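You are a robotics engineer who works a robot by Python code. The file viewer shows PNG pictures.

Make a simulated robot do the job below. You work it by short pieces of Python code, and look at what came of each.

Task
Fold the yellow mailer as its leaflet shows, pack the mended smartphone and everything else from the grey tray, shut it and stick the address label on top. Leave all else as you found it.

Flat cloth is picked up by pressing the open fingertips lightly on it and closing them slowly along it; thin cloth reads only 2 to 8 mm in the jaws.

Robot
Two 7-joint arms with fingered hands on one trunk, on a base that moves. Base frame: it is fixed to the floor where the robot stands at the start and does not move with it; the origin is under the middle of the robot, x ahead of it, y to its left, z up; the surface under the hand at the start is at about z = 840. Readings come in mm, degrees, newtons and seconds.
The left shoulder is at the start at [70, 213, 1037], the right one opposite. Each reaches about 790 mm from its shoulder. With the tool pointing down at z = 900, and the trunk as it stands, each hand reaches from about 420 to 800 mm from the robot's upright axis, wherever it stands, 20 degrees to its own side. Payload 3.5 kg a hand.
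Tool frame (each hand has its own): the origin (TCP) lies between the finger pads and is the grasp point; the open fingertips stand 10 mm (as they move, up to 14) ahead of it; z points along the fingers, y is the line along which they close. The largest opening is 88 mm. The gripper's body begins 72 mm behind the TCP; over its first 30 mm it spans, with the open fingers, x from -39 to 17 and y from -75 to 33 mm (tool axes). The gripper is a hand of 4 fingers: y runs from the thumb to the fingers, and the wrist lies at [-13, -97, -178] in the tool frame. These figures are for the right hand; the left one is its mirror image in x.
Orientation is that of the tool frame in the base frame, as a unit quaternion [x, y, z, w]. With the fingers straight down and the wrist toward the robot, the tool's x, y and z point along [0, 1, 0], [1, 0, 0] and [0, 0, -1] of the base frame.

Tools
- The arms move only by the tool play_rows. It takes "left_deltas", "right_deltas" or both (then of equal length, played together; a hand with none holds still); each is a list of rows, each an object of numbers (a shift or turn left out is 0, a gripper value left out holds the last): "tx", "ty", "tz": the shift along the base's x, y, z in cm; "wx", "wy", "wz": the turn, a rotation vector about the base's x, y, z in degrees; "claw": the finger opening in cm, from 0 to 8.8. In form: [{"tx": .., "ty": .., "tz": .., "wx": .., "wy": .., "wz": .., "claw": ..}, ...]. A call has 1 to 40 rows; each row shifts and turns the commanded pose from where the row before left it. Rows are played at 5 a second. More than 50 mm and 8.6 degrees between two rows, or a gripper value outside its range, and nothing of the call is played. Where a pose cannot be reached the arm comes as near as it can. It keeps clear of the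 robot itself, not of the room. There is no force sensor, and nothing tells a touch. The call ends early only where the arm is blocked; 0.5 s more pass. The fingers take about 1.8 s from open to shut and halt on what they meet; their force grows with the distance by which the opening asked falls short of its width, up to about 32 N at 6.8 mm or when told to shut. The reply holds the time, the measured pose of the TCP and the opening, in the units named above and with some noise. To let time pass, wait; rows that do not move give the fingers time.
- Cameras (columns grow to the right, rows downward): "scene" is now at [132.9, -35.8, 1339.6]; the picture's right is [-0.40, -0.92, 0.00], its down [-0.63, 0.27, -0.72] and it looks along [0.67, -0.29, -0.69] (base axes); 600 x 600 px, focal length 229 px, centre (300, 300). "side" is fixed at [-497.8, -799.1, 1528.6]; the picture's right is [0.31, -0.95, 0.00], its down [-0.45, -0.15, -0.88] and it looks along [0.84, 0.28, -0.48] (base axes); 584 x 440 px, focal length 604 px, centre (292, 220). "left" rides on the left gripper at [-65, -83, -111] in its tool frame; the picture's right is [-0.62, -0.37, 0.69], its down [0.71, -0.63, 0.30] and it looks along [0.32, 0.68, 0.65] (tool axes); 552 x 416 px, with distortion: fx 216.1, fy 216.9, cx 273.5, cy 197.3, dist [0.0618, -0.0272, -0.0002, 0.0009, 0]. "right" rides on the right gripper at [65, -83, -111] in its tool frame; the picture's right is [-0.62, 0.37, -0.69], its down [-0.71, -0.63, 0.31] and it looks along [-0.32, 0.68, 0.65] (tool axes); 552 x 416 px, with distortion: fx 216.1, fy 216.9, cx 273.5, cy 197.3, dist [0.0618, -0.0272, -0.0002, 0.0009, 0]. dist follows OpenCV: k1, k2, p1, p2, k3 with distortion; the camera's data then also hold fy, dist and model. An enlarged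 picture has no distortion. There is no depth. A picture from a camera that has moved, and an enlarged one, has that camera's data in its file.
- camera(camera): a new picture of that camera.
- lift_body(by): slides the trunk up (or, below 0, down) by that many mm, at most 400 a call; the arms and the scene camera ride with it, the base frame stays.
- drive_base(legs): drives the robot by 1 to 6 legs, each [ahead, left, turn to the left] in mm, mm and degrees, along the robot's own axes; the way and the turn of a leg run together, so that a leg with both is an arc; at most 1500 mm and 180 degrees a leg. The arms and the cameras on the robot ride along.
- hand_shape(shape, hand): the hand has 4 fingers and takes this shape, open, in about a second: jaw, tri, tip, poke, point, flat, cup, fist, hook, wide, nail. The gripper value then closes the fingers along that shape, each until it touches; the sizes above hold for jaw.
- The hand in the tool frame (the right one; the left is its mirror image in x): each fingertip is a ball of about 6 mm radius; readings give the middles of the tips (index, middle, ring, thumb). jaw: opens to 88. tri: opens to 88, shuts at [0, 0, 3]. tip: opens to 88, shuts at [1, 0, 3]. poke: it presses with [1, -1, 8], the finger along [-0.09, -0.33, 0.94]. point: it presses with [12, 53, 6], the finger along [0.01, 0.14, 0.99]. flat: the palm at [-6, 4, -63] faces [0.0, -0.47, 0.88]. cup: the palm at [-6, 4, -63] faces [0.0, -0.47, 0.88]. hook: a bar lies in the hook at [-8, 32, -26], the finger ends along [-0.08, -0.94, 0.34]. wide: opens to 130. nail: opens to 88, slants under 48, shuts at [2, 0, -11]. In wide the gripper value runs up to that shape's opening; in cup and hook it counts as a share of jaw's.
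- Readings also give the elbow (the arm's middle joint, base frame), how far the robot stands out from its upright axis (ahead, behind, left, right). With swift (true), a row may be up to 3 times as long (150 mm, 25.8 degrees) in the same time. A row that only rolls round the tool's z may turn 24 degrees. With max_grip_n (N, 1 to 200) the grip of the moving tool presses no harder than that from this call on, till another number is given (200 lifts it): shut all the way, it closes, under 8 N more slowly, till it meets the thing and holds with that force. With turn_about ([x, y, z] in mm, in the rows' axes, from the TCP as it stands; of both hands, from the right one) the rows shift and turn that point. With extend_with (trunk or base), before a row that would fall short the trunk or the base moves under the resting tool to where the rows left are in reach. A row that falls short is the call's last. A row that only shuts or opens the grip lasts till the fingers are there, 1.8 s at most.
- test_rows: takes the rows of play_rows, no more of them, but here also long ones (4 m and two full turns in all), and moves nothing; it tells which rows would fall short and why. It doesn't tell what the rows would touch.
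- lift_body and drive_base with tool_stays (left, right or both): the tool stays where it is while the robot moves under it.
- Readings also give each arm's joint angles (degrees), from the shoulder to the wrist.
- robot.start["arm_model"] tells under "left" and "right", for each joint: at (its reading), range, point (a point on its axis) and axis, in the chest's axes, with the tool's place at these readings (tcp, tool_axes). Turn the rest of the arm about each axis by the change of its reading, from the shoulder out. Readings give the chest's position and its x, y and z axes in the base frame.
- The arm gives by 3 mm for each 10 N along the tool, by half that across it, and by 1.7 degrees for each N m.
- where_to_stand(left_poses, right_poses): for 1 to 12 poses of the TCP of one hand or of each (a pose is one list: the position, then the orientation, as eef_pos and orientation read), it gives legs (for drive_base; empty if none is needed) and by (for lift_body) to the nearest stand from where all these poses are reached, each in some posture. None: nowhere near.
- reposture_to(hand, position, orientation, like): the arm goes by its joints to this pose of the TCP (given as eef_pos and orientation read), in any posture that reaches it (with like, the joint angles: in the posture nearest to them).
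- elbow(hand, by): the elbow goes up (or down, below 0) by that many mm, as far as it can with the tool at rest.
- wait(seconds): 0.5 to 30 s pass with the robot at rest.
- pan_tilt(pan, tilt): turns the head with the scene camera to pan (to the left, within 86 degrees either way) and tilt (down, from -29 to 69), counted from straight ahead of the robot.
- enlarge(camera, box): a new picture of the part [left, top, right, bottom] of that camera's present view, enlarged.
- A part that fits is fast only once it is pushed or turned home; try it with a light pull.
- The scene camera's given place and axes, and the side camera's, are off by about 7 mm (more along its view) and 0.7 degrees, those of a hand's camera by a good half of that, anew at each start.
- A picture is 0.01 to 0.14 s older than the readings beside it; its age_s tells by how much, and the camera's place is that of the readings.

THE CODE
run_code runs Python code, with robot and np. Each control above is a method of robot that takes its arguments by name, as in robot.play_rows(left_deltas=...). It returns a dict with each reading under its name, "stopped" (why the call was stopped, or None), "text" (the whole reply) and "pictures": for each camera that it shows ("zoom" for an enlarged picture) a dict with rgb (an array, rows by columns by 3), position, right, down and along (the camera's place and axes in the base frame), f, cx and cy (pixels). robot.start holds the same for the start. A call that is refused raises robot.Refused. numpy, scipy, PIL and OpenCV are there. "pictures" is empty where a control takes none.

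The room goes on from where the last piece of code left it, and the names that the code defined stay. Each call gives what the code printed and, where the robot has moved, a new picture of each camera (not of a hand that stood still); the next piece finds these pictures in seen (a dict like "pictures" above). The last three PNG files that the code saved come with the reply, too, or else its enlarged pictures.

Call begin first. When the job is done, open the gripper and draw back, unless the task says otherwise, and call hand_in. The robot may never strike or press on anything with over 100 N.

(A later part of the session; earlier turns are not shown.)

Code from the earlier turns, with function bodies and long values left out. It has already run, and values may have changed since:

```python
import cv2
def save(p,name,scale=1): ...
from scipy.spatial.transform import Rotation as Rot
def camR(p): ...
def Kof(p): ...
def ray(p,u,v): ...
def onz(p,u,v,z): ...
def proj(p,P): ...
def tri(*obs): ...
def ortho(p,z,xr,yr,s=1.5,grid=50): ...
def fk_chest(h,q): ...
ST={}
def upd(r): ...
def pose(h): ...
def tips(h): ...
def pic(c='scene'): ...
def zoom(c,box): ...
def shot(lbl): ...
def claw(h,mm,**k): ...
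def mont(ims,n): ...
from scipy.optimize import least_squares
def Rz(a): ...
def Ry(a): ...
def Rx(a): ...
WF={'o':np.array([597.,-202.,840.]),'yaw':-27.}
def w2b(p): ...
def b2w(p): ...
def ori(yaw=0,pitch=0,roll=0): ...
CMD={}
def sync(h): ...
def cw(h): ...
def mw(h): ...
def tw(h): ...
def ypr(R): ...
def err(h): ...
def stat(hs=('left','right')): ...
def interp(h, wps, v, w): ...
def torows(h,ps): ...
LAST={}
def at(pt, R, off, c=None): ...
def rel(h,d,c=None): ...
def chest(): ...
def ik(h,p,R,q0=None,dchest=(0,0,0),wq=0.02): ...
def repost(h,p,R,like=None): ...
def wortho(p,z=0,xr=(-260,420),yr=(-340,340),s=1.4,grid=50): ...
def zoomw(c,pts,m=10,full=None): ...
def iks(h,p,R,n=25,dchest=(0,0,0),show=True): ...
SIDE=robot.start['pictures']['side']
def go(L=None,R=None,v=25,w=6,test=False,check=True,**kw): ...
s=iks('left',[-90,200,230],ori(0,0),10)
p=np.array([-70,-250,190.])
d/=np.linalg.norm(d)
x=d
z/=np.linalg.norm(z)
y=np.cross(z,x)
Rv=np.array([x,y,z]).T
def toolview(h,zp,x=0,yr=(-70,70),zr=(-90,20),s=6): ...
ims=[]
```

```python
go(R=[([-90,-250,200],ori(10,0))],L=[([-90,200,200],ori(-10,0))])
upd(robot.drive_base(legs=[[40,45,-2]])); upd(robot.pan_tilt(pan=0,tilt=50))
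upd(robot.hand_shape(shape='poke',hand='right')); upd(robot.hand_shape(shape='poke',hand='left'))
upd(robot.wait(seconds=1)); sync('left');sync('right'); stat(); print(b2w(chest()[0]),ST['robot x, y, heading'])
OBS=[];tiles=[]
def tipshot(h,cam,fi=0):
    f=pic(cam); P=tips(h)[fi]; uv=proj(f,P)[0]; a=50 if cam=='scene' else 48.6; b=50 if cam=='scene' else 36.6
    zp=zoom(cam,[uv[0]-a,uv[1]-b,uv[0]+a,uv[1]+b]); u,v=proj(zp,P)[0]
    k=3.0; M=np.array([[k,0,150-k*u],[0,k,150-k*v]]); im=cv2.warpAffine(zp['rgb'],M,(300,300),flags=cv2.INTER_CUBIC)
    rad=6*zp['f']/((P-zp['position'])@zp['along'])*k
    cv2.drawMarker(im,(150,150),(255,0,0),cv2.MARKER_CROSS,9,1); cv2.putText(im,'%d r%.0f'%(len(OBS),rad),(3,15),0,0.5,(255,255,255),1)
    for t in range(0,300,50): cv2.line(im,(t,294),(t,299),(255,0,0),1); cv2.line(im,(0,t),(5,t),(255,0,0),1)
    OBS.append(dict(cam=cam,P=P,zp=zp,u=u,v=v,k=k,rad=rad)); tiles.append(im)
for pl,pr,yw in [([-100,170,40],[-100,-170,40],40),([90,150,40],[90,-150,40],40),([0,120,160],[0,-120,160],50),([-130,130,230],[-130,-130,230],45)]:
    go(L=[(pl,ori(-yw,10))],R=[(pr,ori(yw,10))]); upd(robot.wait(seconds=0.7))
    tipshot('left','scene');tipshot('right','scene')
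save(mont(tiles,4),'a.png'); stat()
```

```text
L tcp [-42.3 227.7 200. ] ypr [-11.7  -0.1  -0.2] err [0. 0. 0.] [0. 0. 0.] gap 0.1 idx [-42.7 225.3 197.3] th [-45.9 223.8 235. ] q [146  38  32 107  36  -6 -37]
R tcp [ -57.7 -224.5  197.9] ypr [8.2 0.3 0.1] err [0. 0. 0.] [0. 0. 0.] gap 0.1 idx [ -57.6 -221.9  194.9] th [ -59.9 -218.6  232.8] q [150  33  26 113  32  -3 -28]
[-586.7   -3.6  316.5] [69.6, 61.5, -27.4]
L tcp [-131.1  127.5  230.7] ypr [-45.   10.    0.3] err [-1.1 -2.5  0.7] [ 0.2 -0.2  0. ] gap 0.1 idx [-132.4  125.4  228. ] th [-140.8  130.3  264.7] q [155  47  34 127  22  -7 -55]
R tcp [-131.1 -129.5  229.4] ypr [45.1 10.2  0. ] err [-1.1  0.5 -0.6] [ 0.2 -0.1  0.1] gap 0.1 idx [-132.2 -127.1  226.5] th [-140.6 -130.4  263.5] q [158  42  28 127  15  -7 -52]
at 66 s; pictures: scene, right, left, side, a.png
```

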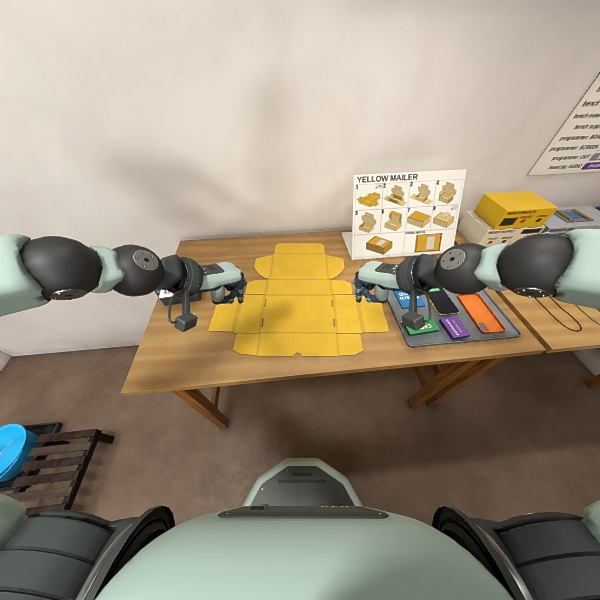

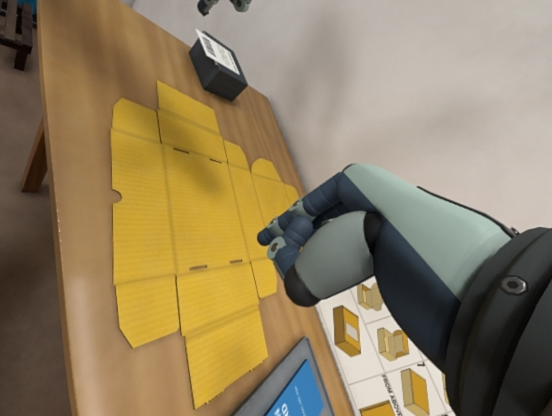

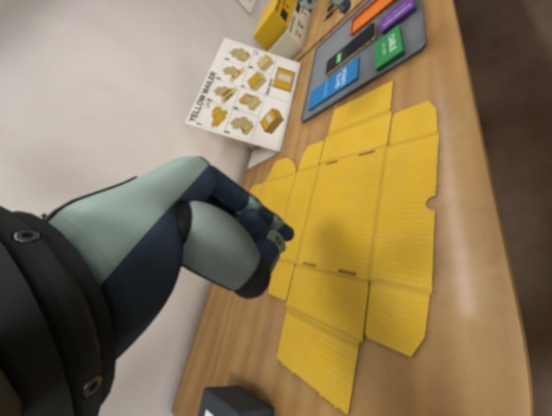

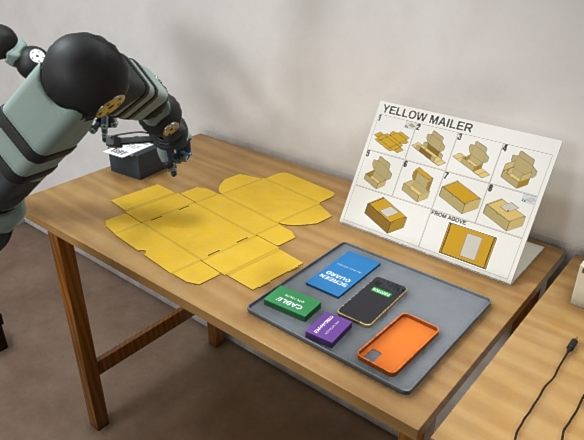

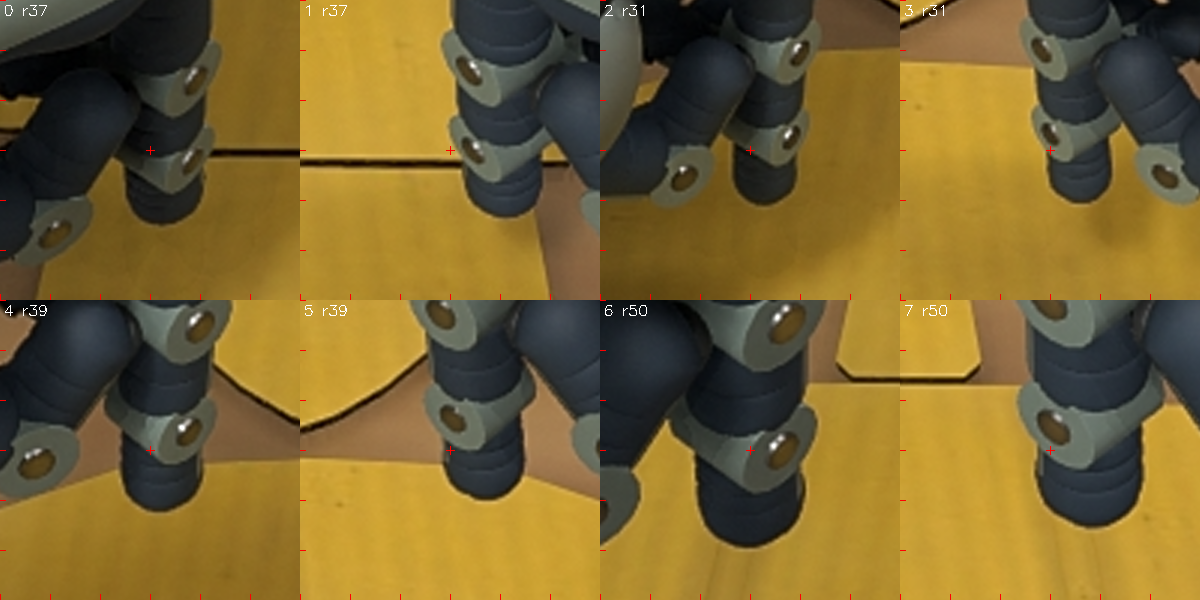

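```python
cen=[(163,188),(205,180),(164,175),(181,172),(161,173),(186,161),(149,198),(191,177)]
for o,c in zip(OBS,cen): o['uv']=np.array([o['u']+(c[0]-150)/o['k'],o['v']+(c[1]-150)/o['k']])
def corr(p,x):
    q=dict(p);R=camR(p).T; q['position']=np.array(p['position'])+R@x[:3]; R2=R@Rot.from_rotvec(np.radians(x[3:6])).as_matrix()
    q['right'],q['down'],q['along']=R2.T; return q
def fitcam(obs,sp=5,sr=0.5):
    def f(x): return np.r_[np.concatenate([(proj(corr(o['zp'],x),o['P'])[0]-o['uv'])/1.5 for o in obs]),x[:3]/sp,x[3:]/sr]
    s=least_squares(f,np.zeros(6)); print(np.round(s.x,2).tolist(),s.fun[:-6]*1.5); return s.x
CAL={'scene':fitcam(OBS),'side':np.zeros(6),'left':np.zeros(6),'right':np.zeros(6)}
def pic(c='scene',raw=False):
    p=robot.camera(camera=c)['pictures'][c]; return p if raw else corr(p,CAL[c])
def zoom(c,box,raw=False):
    p=robot.enlarge(camera=c,box=[float(b) for b in box])['pictures']['zoom']; return p if raw else corr(p,CAL[c])
def probe(h,zmin,step=1.0,fi=0,lim=1.2):
    log=[];e0=None
    while cw(h)[0][2]>zmin:
        go(**{h[0].upper():[rel(h,[0,0,-step])]},check=False)
        t=tw(h)[fi]; c,Rc=cw(h)
        if e0 is None: f0=np.array(ST[h+'_fingertips'][fi]); 
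        e=t[2]-(c+Rc@f0)[2]
        if e0 is None: e0=e
        log.append((c[2],mw(h)[0][2],t[2],e-e0))
        if e-e0>lim: break
    print(np.array(log)); return log
go(L=[([0,70,60],ori(-50,0)),([0,70,20],ori(-50,0))],R=[([-100,-200,150],ori(30,10))]); upd(robot.wait(seconds=0.5))
lg=probe('left',2,1.0,lim=2.0); stat(['left']); print(ST['left_fingertips'])
```

```text
[1.64, -3.69, 10.23, 0.05, -0.48, 0.39] [ 0.3  1.3 -2.9  0.1  0.4  0.2  1.4 -2.7 -0.4  1.6 -0.6  1.7  0.5 -2.2  1.1 -0. ]
[[19.  18.5 15.8  0. ]
 [18.  19.5 16.8  2. ]
 [17.  17.8 15.1  1.3]
 [16.  14.9 12.2 -0.6]
 [15.  14.5 11.8  0. ]
 [14.  14.7 12.   1.2]
 [13.  13.2 10.5  0.7]
 [12.  11.8  9.8  1. ]
 [11.  11.9 10.2  2.4]]
L tcp [ 0.9 68.5 11.9] ypr [-50.3  -0.1   0.2] err [ 0.9 -1.5  0.9] [ 0.2 -0.1 -0.3] gap 0.1 idx [-1.4 66.8 10.2] th [-4.6 67.5 46.9] q [108  18  36  82   7  -9 -64]
[[-2.9, -0.2, 1.7], [8.1, -2.7, -38.9], [21.1, -6.6, -46.8], [-4.7, -2.8, -35.0]]
at 75 s; pictures: scene, right, left, side
```

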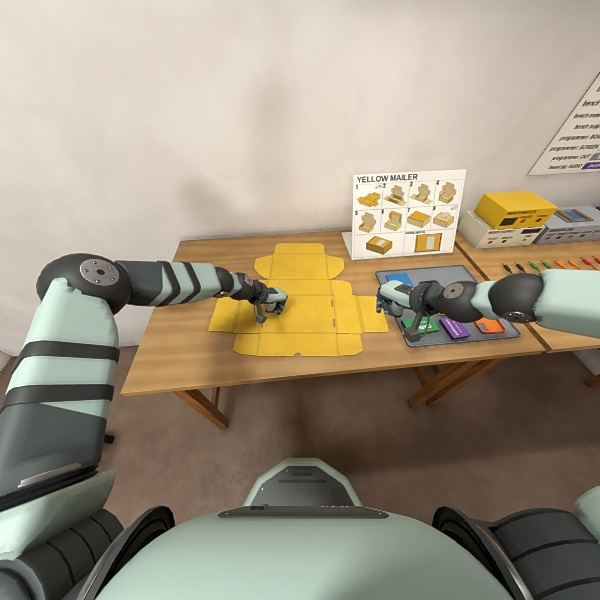

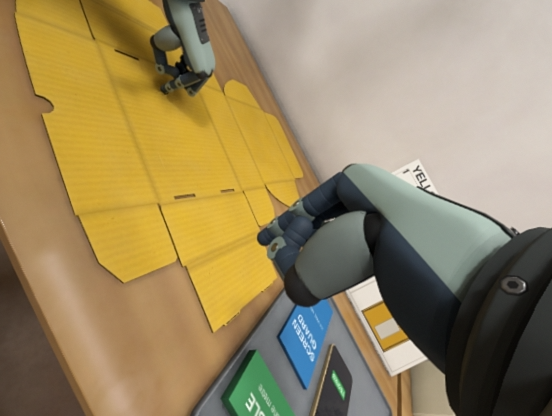

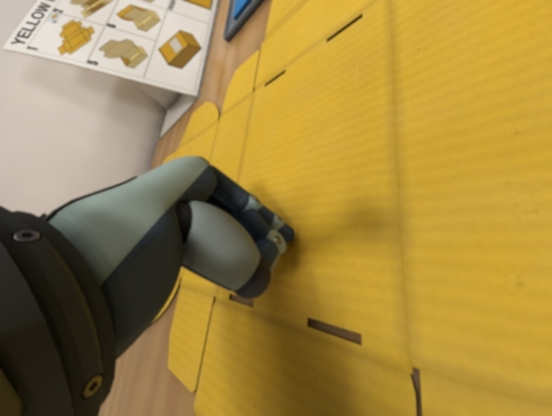

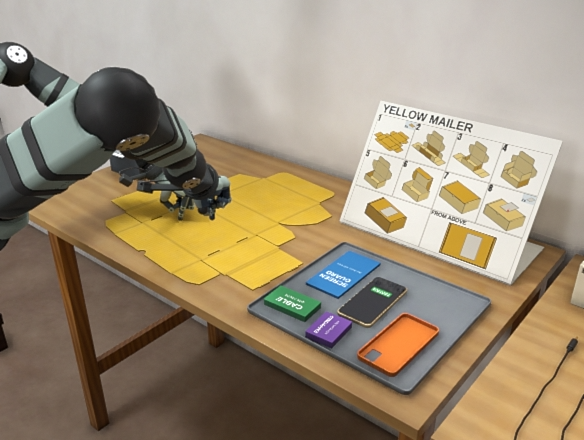

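```python
for i in range(4):
    upd(robot.wait(seconds=0.5)); print(mw('left')[0],mw('right')[0],ST['left_fingertips'][0])
for i in range(3):
    go(L=[rel('left',[0,0,-1])],check=False); print(cw('left')[0][2],mw('left')[0],tw('left')[0],ST['left_fingertips'][0])
go(L=[rel('left',[0,0,40]),([-60,200,170],ori(-40,0))],R=[([-100,-200,150],ori(30,10)),([-80,-250,200],ori(30,10))])
upd(robot.hand_shape(shape='jaw',hand='left')); upd(robot.hand_shape(shape='nail',hand='right'))
Z6=zoomw('scene',[[-170,290,0],[-170,-290,0],[380,150,0],[380,-150,0]],3)
save(wortho(Z6,3.5,s=1.6),'a.png')
```

```text
[-0.7 68.9 12.1] [-101.4 -198.4  151.5] [-1.5, 0.0, 2.7]
[-0.6 68.7 12. ] [-101.3 -198.5  151.5] [-2.3, -0.5, 2.0]
[-0.7 68.9 12.2] [-101.4 -198.4  151.6] [-2.0, 0.0, 2.4]
[-0.7 68.8 12.2] [-101.4 -198.4  151.6] [-2.0, 0.0, 2.4]
10.0 [ 0.1 68.4 11.5] [-1.6 66.8  9.6] [-2.3, 0.1, 1.9]
9.0 [ 0.1 68.4 11.4] [-1.6 66.8  9.5] [-2.3, 0.1, 1.9]
8.0 [-0.4 69.  10.4] [-2.1 67.8  9.1] [-2.1, -0.1, 1.3]
at 84 s; pictures: scene, right, left, side, a.png
```

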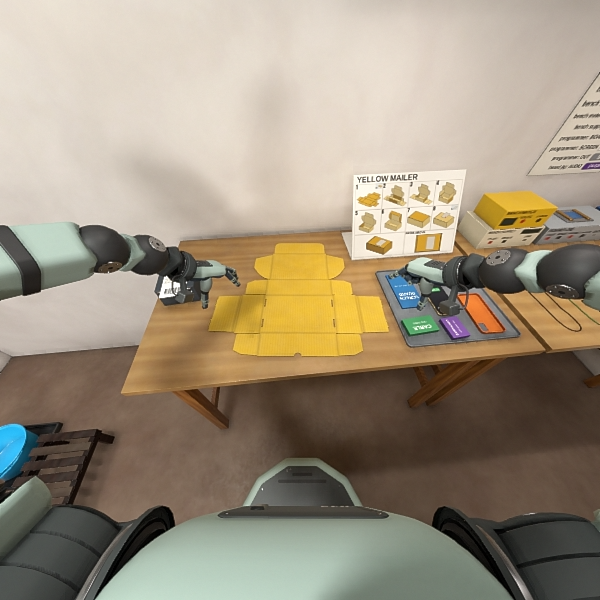

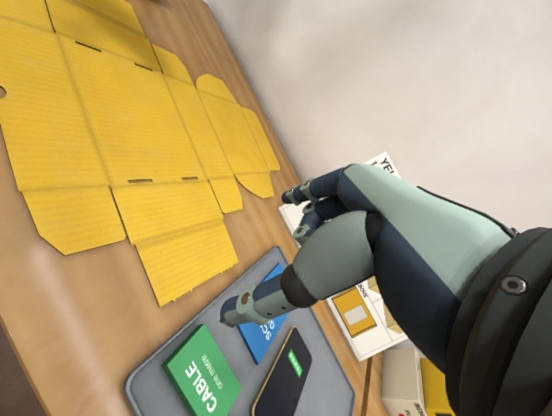

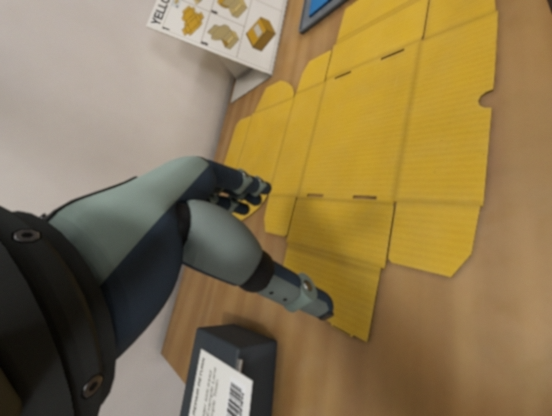

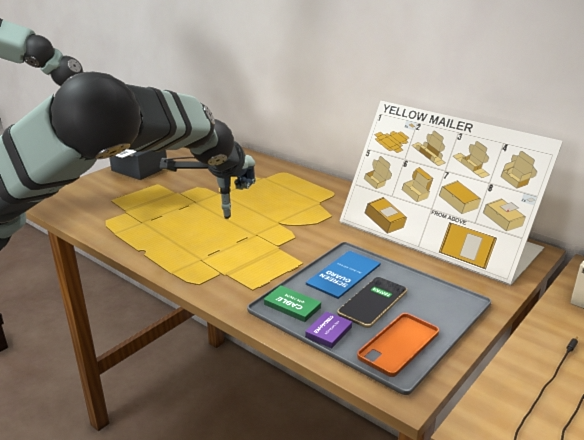

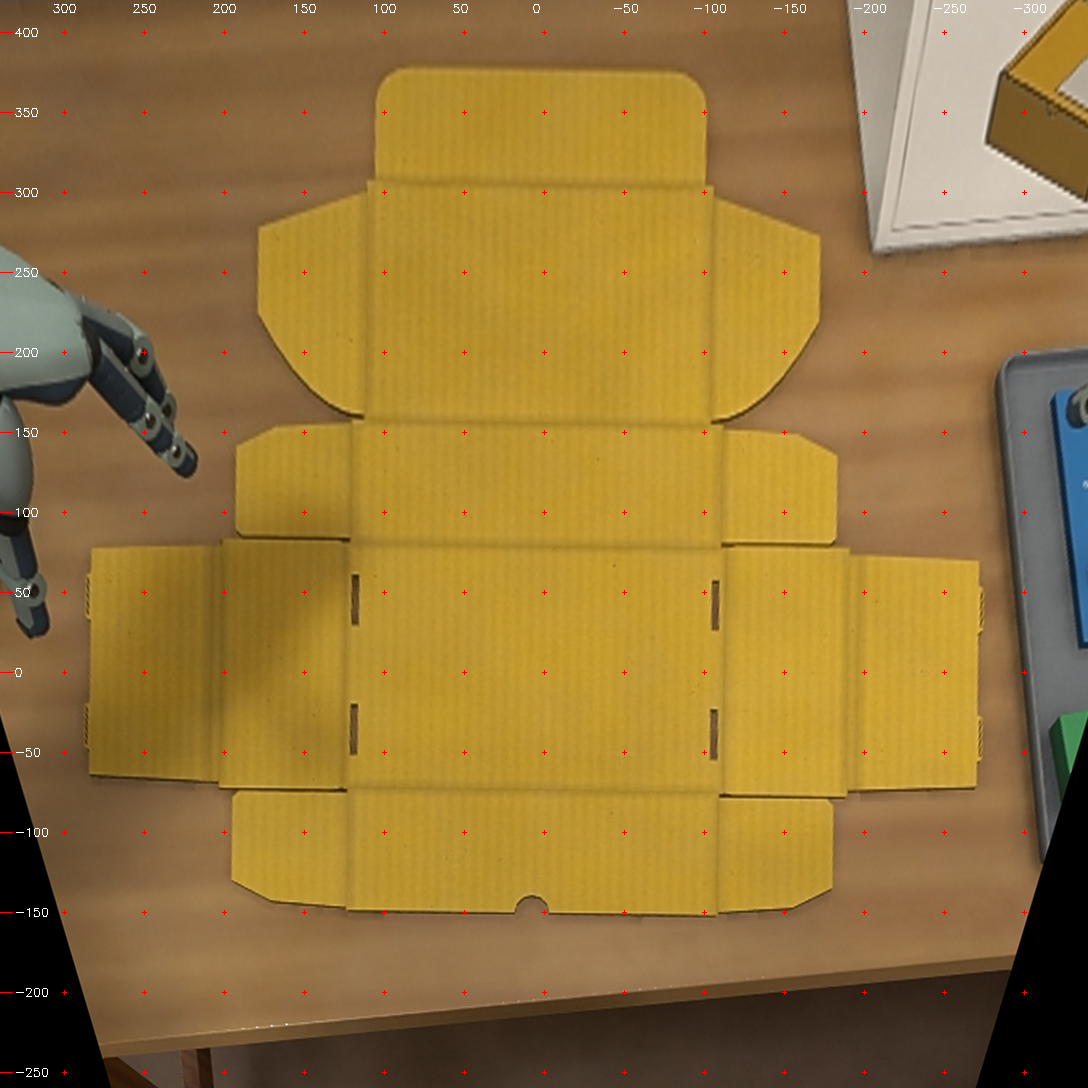

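```python
def shiftWF(dx,dy,dyaw):
    WF['o']=w2b([dx,dy,0]); WF['yaw']+=dyaw; print('WF',WF)
shiftWF(3.1,5.9,-0.8)
claw('right',45)
RL=ori(-60,0)
go(L=[([15,62,60],RL),([15,62,16],RL)]); go(L=[([15,62,8.5],RL)],v=4); stat(['left']); print(tw('left'))
TH=np.array(ST['right_fingertips'][3]); print(TH)
Rs=ori(0,15)
go(R=[at([-170,-65,90],Rs,TH),at([-168,-65,14],Rs,TH)]); upd(robot.wait(seconds=0.5))
lg=probe('right',0,1.0,fi=3,lim=2.0); stat(['right']); print(ST['right_fingertips'])
z=zoomw('right',[[-190,-65,0],[-130,-65,0],[-160,-65,30]],10); save(z,'a.png')
```

```text
WF {'o': array([ 602.4, -198.2,  840. ]), 'yaw': -27.8}
L tcp [14.3 60.9 11.6] ypr [-60.    0.7   0.3] err [-0.7 -1.1  3.1] [-0.4 -0.6 -0. ] gap 86.9 idx [34.7 15.9  9.9] th [-11.4 104.2   9.8] q [104  15  34  69   2 -22 -72]
[[ 34.7  15.9   9.9]
 [ 46.4  23.5   9.2]
 [ 59.4  28.3  12.7]
 [-11.4 104.2   9.8]]
[  0.4 -28.8 -10.5]
[[10.3 10.7 13.4  0. ]
 [ 9.3  9.1 11.8 -0.6]
 [ 8.3  7.3 10.1 -1.3]
 [ 7.3  7.5 10.2 -0.2]
 [ 6.3  7.5 10.2  0.8]
 [ 5.3  5.2  7.9 -0.5]
 [ 4.3  4.5  7.2 -0.2]
 [ 3.3  4.4  7.1  0.7]
 [ 2.3  2.2  6.3  0.9]
 [ 1.3  2.2  5.5  1.1]
 [ 0.3  2.1  5.4  2. ]
 [-0.7  1.9  6.4  4. ]]
R tcp [-138.1  -64.6    1.9] ypr [ 0.1 14.7  0.1] err [-0.7  0.8  2.6] [0.1 0.3 0.1] gap 44.5 idx [-114.5  -64.7   19.1] th [-167.6  -64.2    6.4] q [112 -13  39 120  66  46  47]
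[[-0.1, 27.2, -10.6], [-8.3, -3.3, -38.7], [-21.0, -5.7, -47.0], [0.5, -27.4, -11.8]]
at 101 s; pictures: scene, right, left, side, a.png
```

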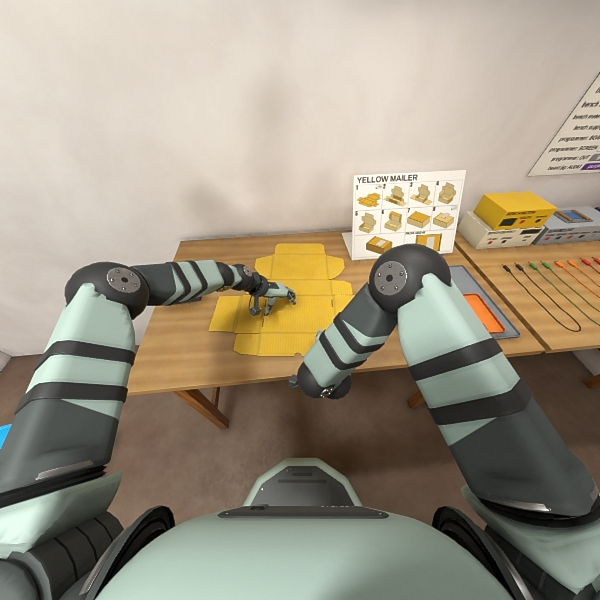

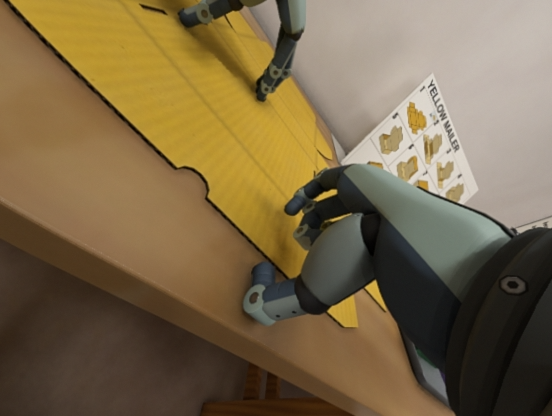

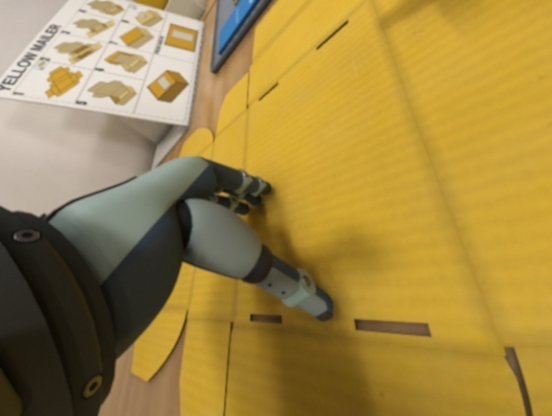

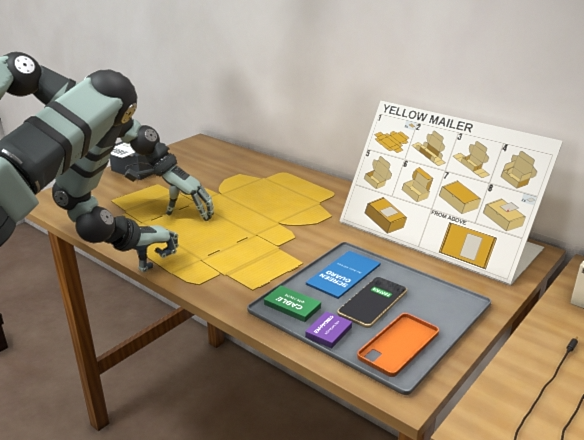

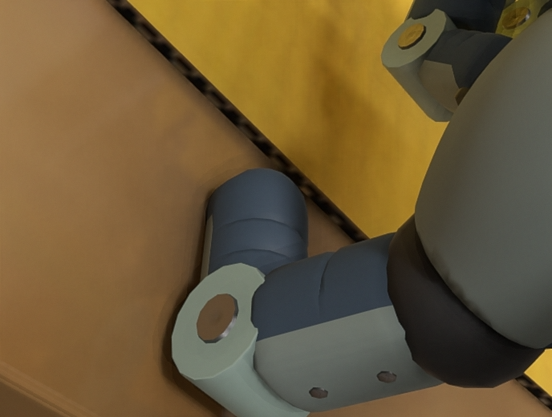

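```python
go(R=[rel('right',[0,0,2.3])],check=False)
ims=[]
def tshot(h,fi=3,a=45,lbl=''):
    f=pic(h); uv=proj(f,tips(h)[fi])[0]; z=zoom(h,[uv[0]-a,uv[1]-a*.75,uv[0]+a,uv[1]+a*.75]); im=z['rgb'].copy(); cv2.putText(im,lbl,(5,20),0,0.7,(255,0,0),2); return im
go(R=[rel('right',[7,0,0])],v=4,check=False)
for i in range(4):
    go(R=[rel('right',[2.5,0,0])],v=3,check=False); print(cw('right')[0],mw('right')[0],tw('right')[3],ST['right_fingertips'][3]); ims.append(tshot('right',lbl=str(i)))
save(mont(ims,2),'a.png')
z=zoomw('side',[[-190,-65,0],[-130,-65,0],[-160,-65,40]],30); save(z,'b.png',1.4)
```

```text
[-128.   -65.4    1.6] [-129.9  -65.     2.3] [-161.   -64.3    7.2] [0.6, -28.8, -12.6]
[-125.5  -65.4    1.6] [-127.9  -64.1    1.8] [-158.8  -64.2    6.1] [-0.1, -28.8, -12.0]
[-123.   -65.4    1.6] [-127.5  -64.5    2.7] [-159.   -64.     5.2] [0.5, -29.9, -10.3]
[-120.5  -65.4    1.6] [-125.4  -64.5    3.9] [-157.   -64.     6.4] [0.5, -29.9, -10.3]
at 105 s; pictures: scene, right, side, a.png, b.png
```

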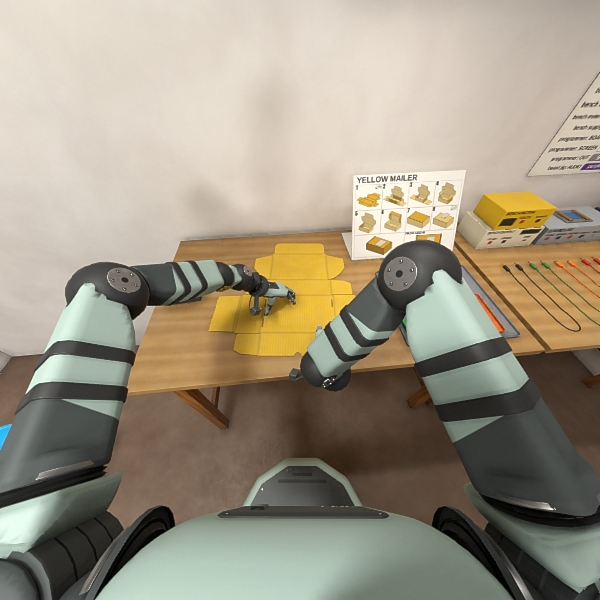

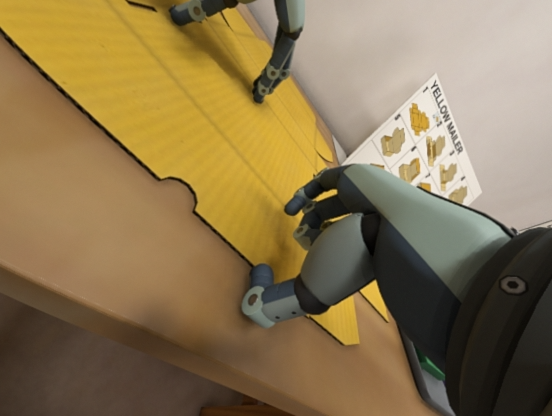

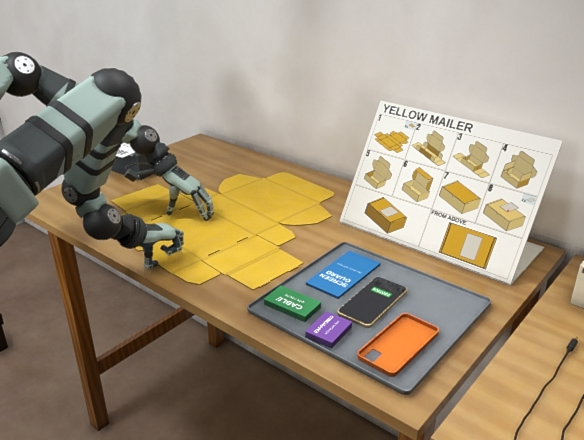

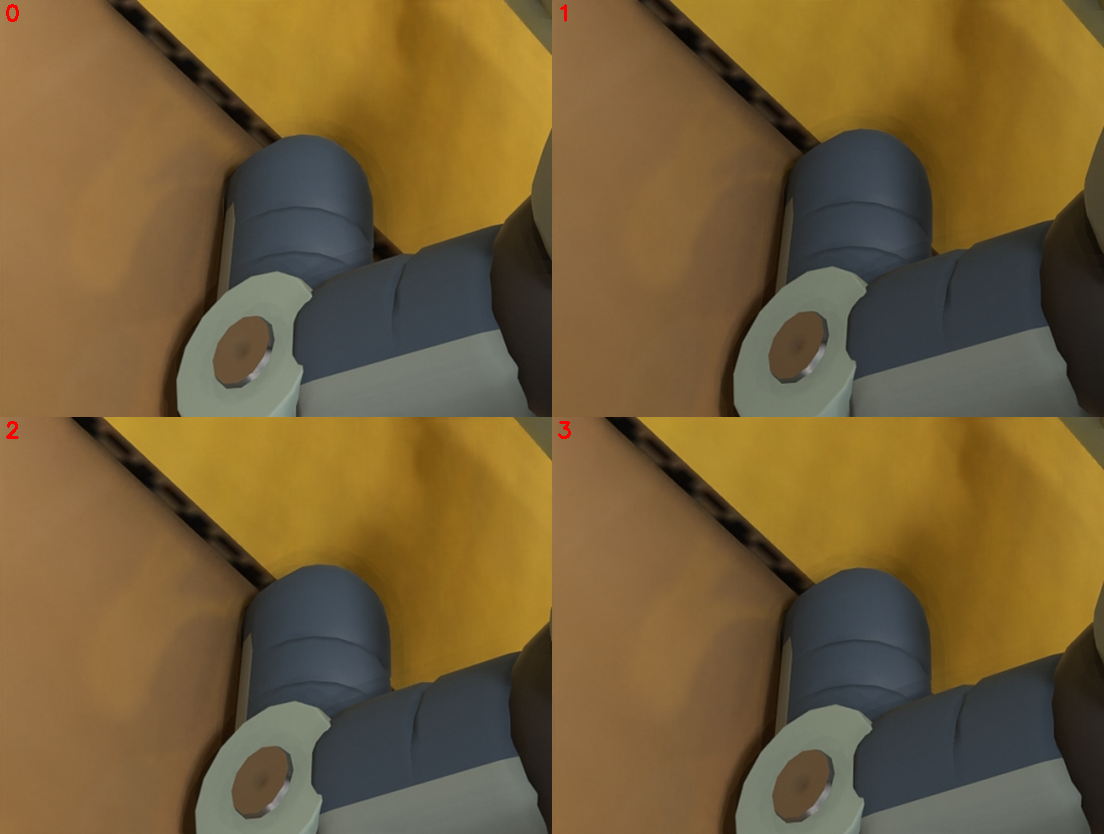

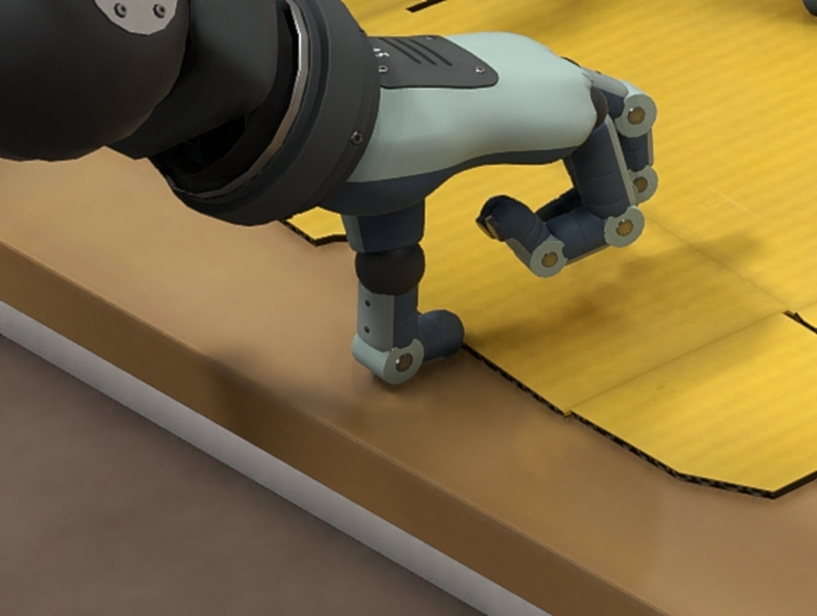

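```python
ims=[]
for d in ([-1,0,4],[0,0,4],[0.5,0,5],[1,0,5]):
    go(R=[rel('right',d)],v=2,check=False); print(cw('right')[0],mw('right')[0],tw('right')[3],ST['right_fingertips'][3]); ims.append(tshot('right'))
save(mont(ims,2),'a.png')
z=zoomw('side',[[-190,-65,0],[-130,-65,0],[-160,-65,40]],30); save(z,'b.png',1.4); stat()
```

```text
[-121.5  -65.4    5.6] [-126.4  -63.6    4.7] [-156.4  -63.1    8.4] [0.5, -28.1, -11.2]
[-121.5  -65.4    9.6] [-122.8  -65.5    8.2] [-152.8  -65.    11.8] [0.5, -28.1, -11.2]
[-121.   -65.4   14.6] [-122.7  -64.3   14.6] [-152.7  -63.8   18.2] [0.5, -28.1, -11.2]
[-120.   -65.4   19.6] [-121.9  -65.2   20.2] [-151.9  -64.7   23.8] [0.5, -28.1, -11.2]
L tcp [16.  61.5  9.9] ypr [-59.6   0.8   0.3] err [ 1.  -0.5  1.4] [-0.5 -0.7  0.4] gap 85.5 idx [36.8 16.7  8.3] th [ -9.  104.3   8.9] q [104  15  35  69   2 -22 -72]
R tcp [-121.9  -65.2   20.2] ypr [-0.  14.9  0. ] err [-1.9  0.2  0.6] [ 0.   0.1 -0. ] gap 44.7 idx [-98.3 -65.3  37.4] th [-151.9  -64.7   23.8] q [115 -10  39 120  62  45  41]
at 108 s; pictures: scene, right, side, a.png, b.png
```

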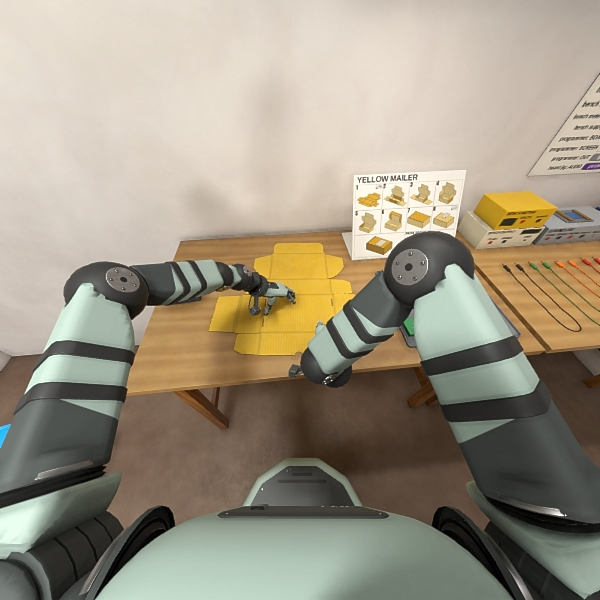

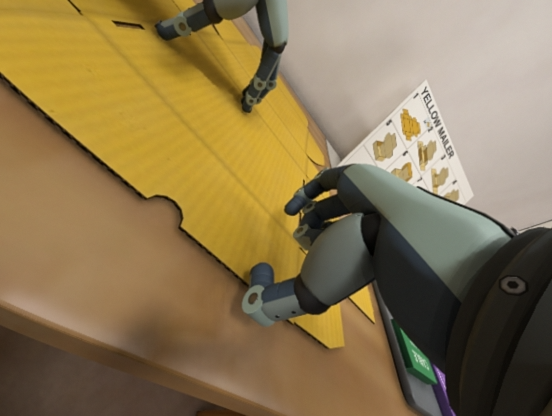

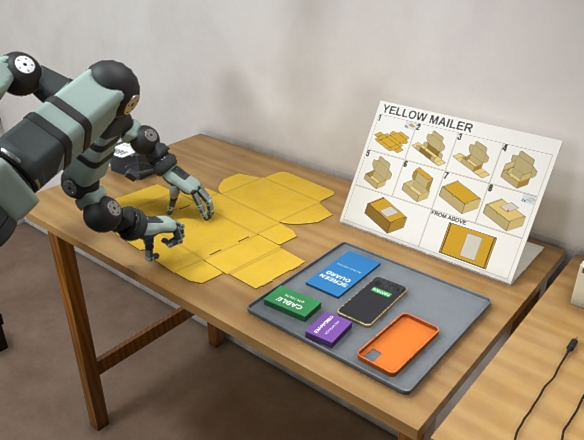

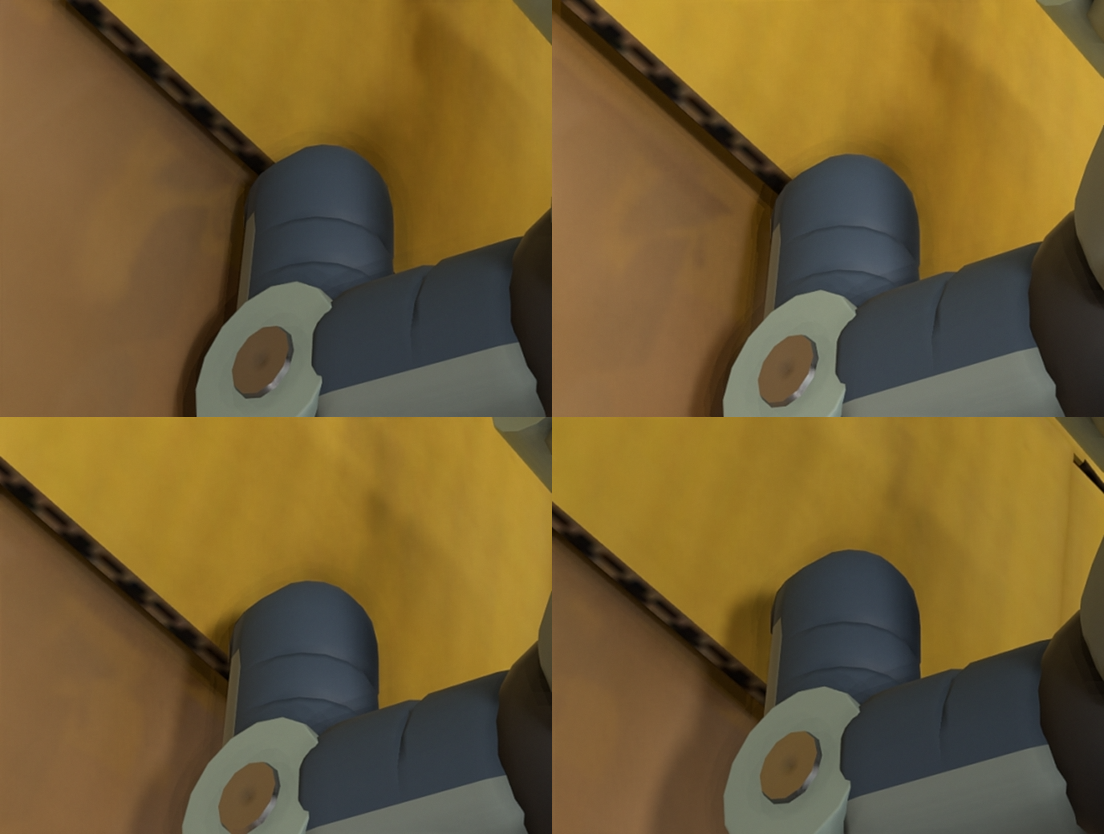

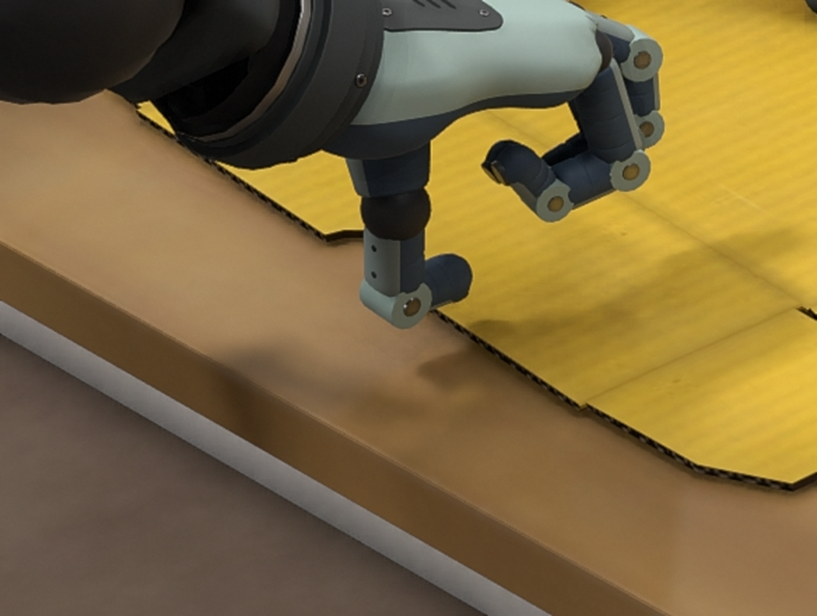

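```python
PAN={}
def addp(n,par,hp,ax,poly): PAN[n]=dict(par=par,hp=np.array(list(hp)+[1.5]),ax=np.array(list(ax)+[0.]),poly=np.array([list(q)+[1.5] for q in poly],float))
addp('bot',None,(0,0),(1,0),[(-76.2,-118.5),(76.2,-118.5),(76.2,118.5),(-76.2,118.5)])
addp('F','bot',(-76.2,0),(0,1),[(-76.2,-116),(-152.3,-116),(-152.3,-10),(-142,0),(-152.3,10),(-152.3,116),(-76.2,116)])
addp('B','bot',(76.2,0),(0,-1),[(76.2,-116),(154.3,-116),(154.3,116),(76.2,116)])
addp('lid','B',(154.3,0),(0,-1),[(154.3,-108),(303,-108),(303,108),(154.3,108)])
addp('T','lid',(303,0),(0,-1),[(303,-103.5),(354,-103.5),(368,-97.5),(374,-83.5),(374,83.5),(368,97.5),(354,103.5),(303,103.5)])
for s,n in((1,'l'),(-1,'r')):
    addp('Fe'+n,'F',(0,116*s),(s,0),[(x,y*s) for x,y in[(-79,116),(-79,187.5),(-136,187.5),(-147.5,163),(-150,116)]])
    addp('Be'+n,'B',(0,116*s),(s,0),[(x,y*s) for x,y in[(79,116),(79,187.5),(136,187.5),(148,163),(151,116)]])
    addp('W'+n,'lid',(0,107*s),(s,0),[(x,y*s) for x,y in[(157,107),(159,120),(170,140),(190,158),(219,175.6),(272,175.6),(295,107)]])
    addp('S'+n,'bot',(0,118.5*s),(s,0),[(x,y*s) for x,y in[(-78,118.5),(-78,196),(78,196),(78,118.5)]])
    addp('P'+n,'S'+n,(0,196*s),(s,0),[(x,y*s) for x,y in[(-74,196),(-74,203.5),(74,203.5),(74,196)]])
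    addp('I'+n,'P'+n,(0,203.5*s),(s,0),[(x,y*s) for x,y in[(-74,203.5),(-71,277),(-55,277),(-54,280),(-27,280),(-26,277),(26,277),(27,280),(54,280),(55,277),(71,277),(74,203.5)]])
ANG={n:0. for n in PAN}; ANG.update(dx=0.,dy=0.,dyaw=0.)
def ptf(n,A):
    P=PAN[n]
    if P['par'] is None: return Rz(A['dyaw']),np.array([A['dx'],A['dy'],0.])
    R,t=ptf(P['par'],A); Ri=Rot.from_rotvec(P['ax']*np.radians(A[n])).as_matrix()
    return R@Ri,R@(P['hp']-Ri@P['hp'])+t
def ppt(n,xy,A=None,off=0,**kw):
    A=dict(A or ANG);A.update(kw);R,t=ptf(n,A); return R@np.array([xy[0],xy[1],1.5+off])+t
SLOT=[[(x0,y0),(x1,y0),(x1,y1),(x0,y1)] for x0,x1 in((24.5,56),(-56,-24.5)) for y0,y1 in((110.3,114.7),(-114.7,-110.3))]
def overlay(p,A=None,k=1.6,only=None,col=(0,80,255)):
    A=A or ANG; im=cv2.resize(p['rgb'],None,fx=k,fy=k,interpolation=cv2.INTER_CUBIC)
    def dr(pts):
        uv=(proj(p,w2b(pts))+0.5)*k-0.5
        if np.abs(uv).max()<9000: cv2.polylines(im,[np.round(uv*8).astype(np.int32)],True,col,1,cv2.LINE_AA,3)
    for n,P in PAN.items():
        if only and n not in only: continue
        R,t=ptf(n,A); dr(P['poly']@R.T+t)
    for s in SLOT: dr(np.array([ppt('bot',q,A,1.5) for q in s]))
    return im
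def fitm(obs,free,k=1.6,apply=True):
    # obs: (pic,panel,(x,y[,off]),(u,v) in k-scaled picture)
    def f(x):
        A=dict(ANG);A.update(zip(free,x))
        return np.r_[np.concatenate([proj(p,w2b(ppt(n,xy[:2],A,xy[2] if len(xy)>2 else 0)))[0]-((np.array(uv)+.5)/k-.5) for p,n,xy,uv in obs]),(x-x0)*0.003]
    x0=np.array([ANG[n] for n in free],float); s=least_squares(f,x0); print({n:round(float(v),1) for n,v in zip(free,s.x)},'res',s.fun[:-len(free)])
    if apply: ANG.update(zip(free,s.x))
def recentre():
    shiftWF(ANG['dx'],ANG['dy'],ANG['dyaw']); ANG.update(dx=0.,dy=0.,dyaw=0.)
ZA=zoomw('scene',[[-170,290,0],[-170,-290,0],[380,150,0],[380,-150,0]],3)
save(overlay(ZA),'a.png'); save(overlay(Z6),'b.png')
```

```text
at 108 s; pictures: a.png, b.png
```

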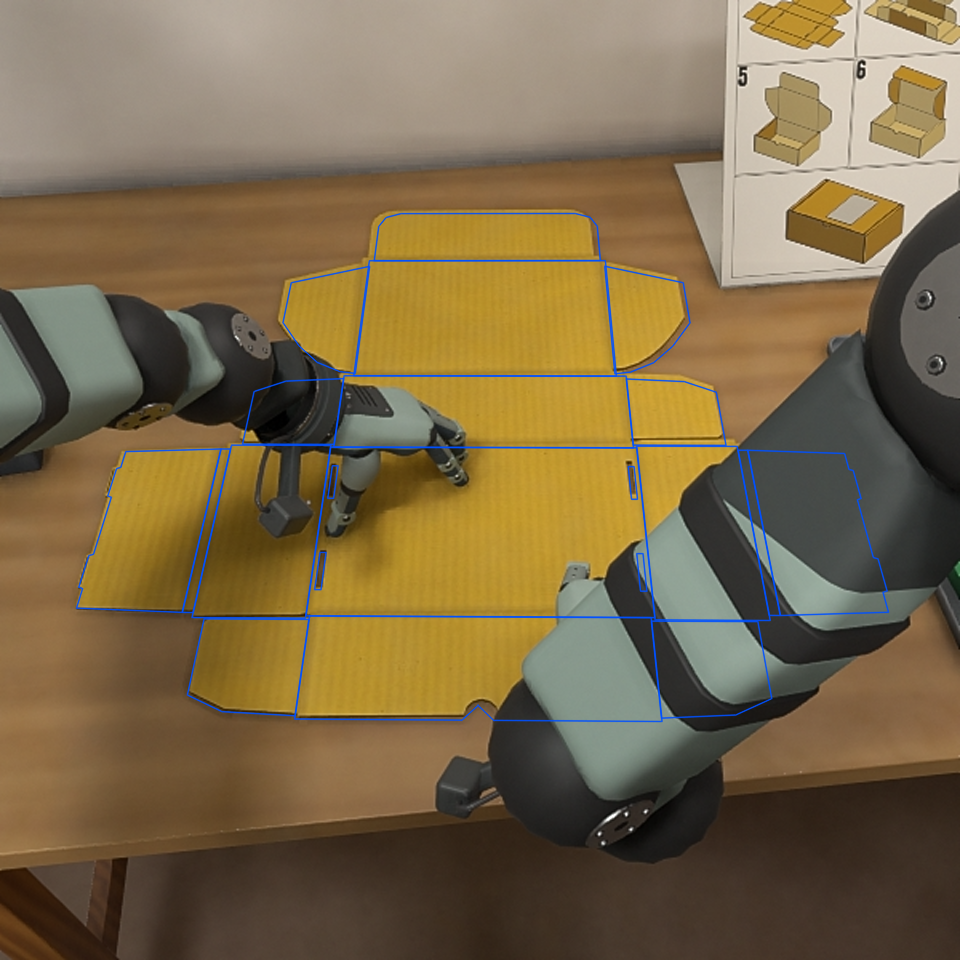

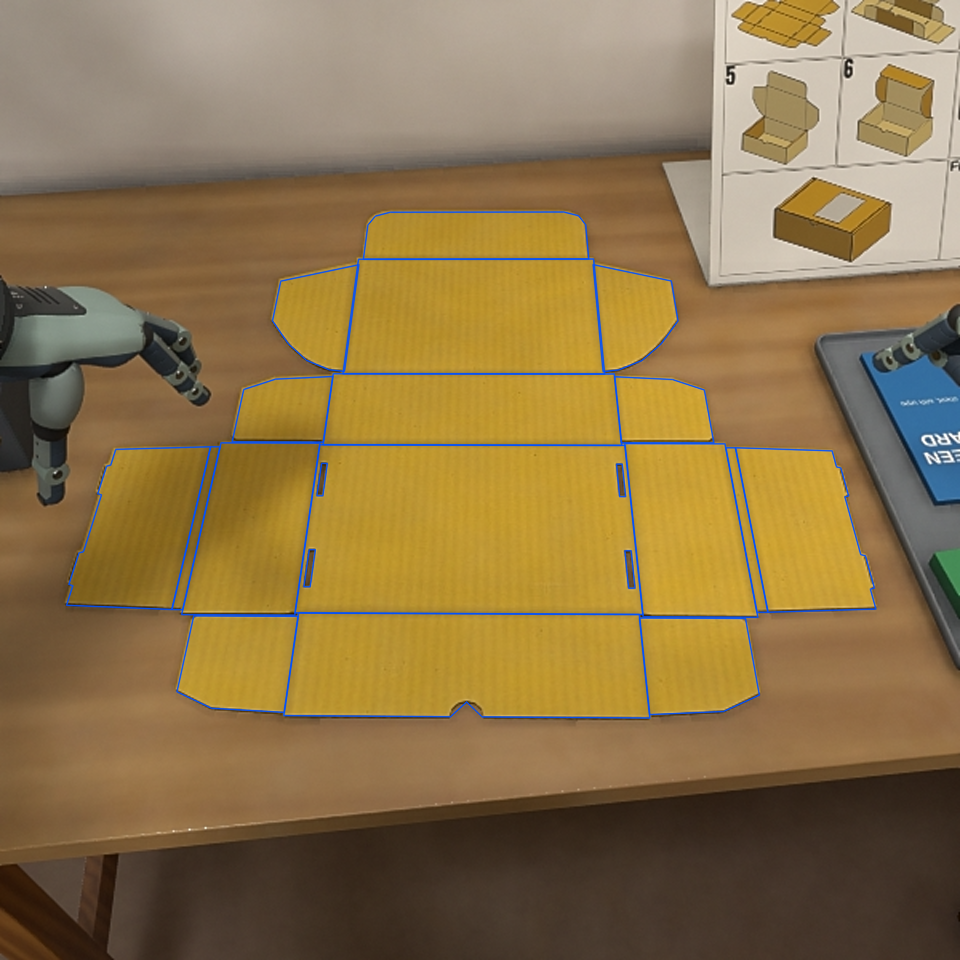

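```python
shiftWF(2.5,0.5,0.3)
go(L=[rel('left',[0,0,-2.5])],check=False); stat(['left'])
TH=np.array([0.5,-28.8,-11.2])
go(R=[at([-165,-55,22],Rs,TH),at([-165,-55,6.5],Rs,TH)],v=10,check=False)
go(R=[at([-152.5,-55,6.3],Rs,TH)],v=3,check=False); stat(['right'])
def arcF(th,r,Y=-55): a=np.radians(th); return [-76.2-r*np.cos(a),Y,1.5+r*np.sin(a)]
wp=[at(arcF(t,r),Rs,TH) for t,r in [(6,75.5),(9,74.5),(12,74),(15,73.5),(18,73.5),(22,73.3),(26,73.2),(30,73)]]
go(R=wp,v=6,check=False); stat(); print(ST['right_fingertips'][3])
z=zoomw('side',[[-190,-65,0],[-130,-65,0],[-160,-65,60]],40); save(z,'b.png',1.4)
```

```text
WF {'o': array([ 604.9, -198.9,  840. ]), 'yaw': -27.5}
L tcp [14.  60.5 11.6] ypr [-59.9   0.9   0.4] err [ 1.2 -1.   5.6] [-0.6 -0.8  0.4] gap 85.1 idx [34.5 15.6 10.1] th [-10.8 103.4  10.5] q [104  15  35  69   2 -22 -72]
R tcp [-125.5  -54.7    3.4] ypr [ 0.2 14.8 -0. ] err [-3.7  0.8  0.5] [-0.   0.2  0.2] gap 45.7 idx [-101.9  -54.7   20.6] th [-157.4  -54.2    6.8] q [112 -11  39 117  62  45  40]
L tcp [15.  59.6 10.3] ypr [-60.1   1.3   0.5] err [ 2.2 -1.8  4.3] [-0.8 -1.1  0.2] gap 79.5 idx [35.3 14.6  9. ] th [ -9.7 100.    8.1] q [104  15  35  69   2 -22 -72]
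R tcp [-109.9  -54.3   34.4] ypr [ 0.2 14.8 -0. ] err [-1.2  1.2 -0.2] [-0.   0.2  0.2] gap 44.6 idx [-86.3 -54.3  51.6] th [-140.   -53.8   37.1] q [118  -8  41 118  59  42  35]
[0.6, -28.4, -10.3]
at 114 s; pictures: scene, right, left, side, b.png
```

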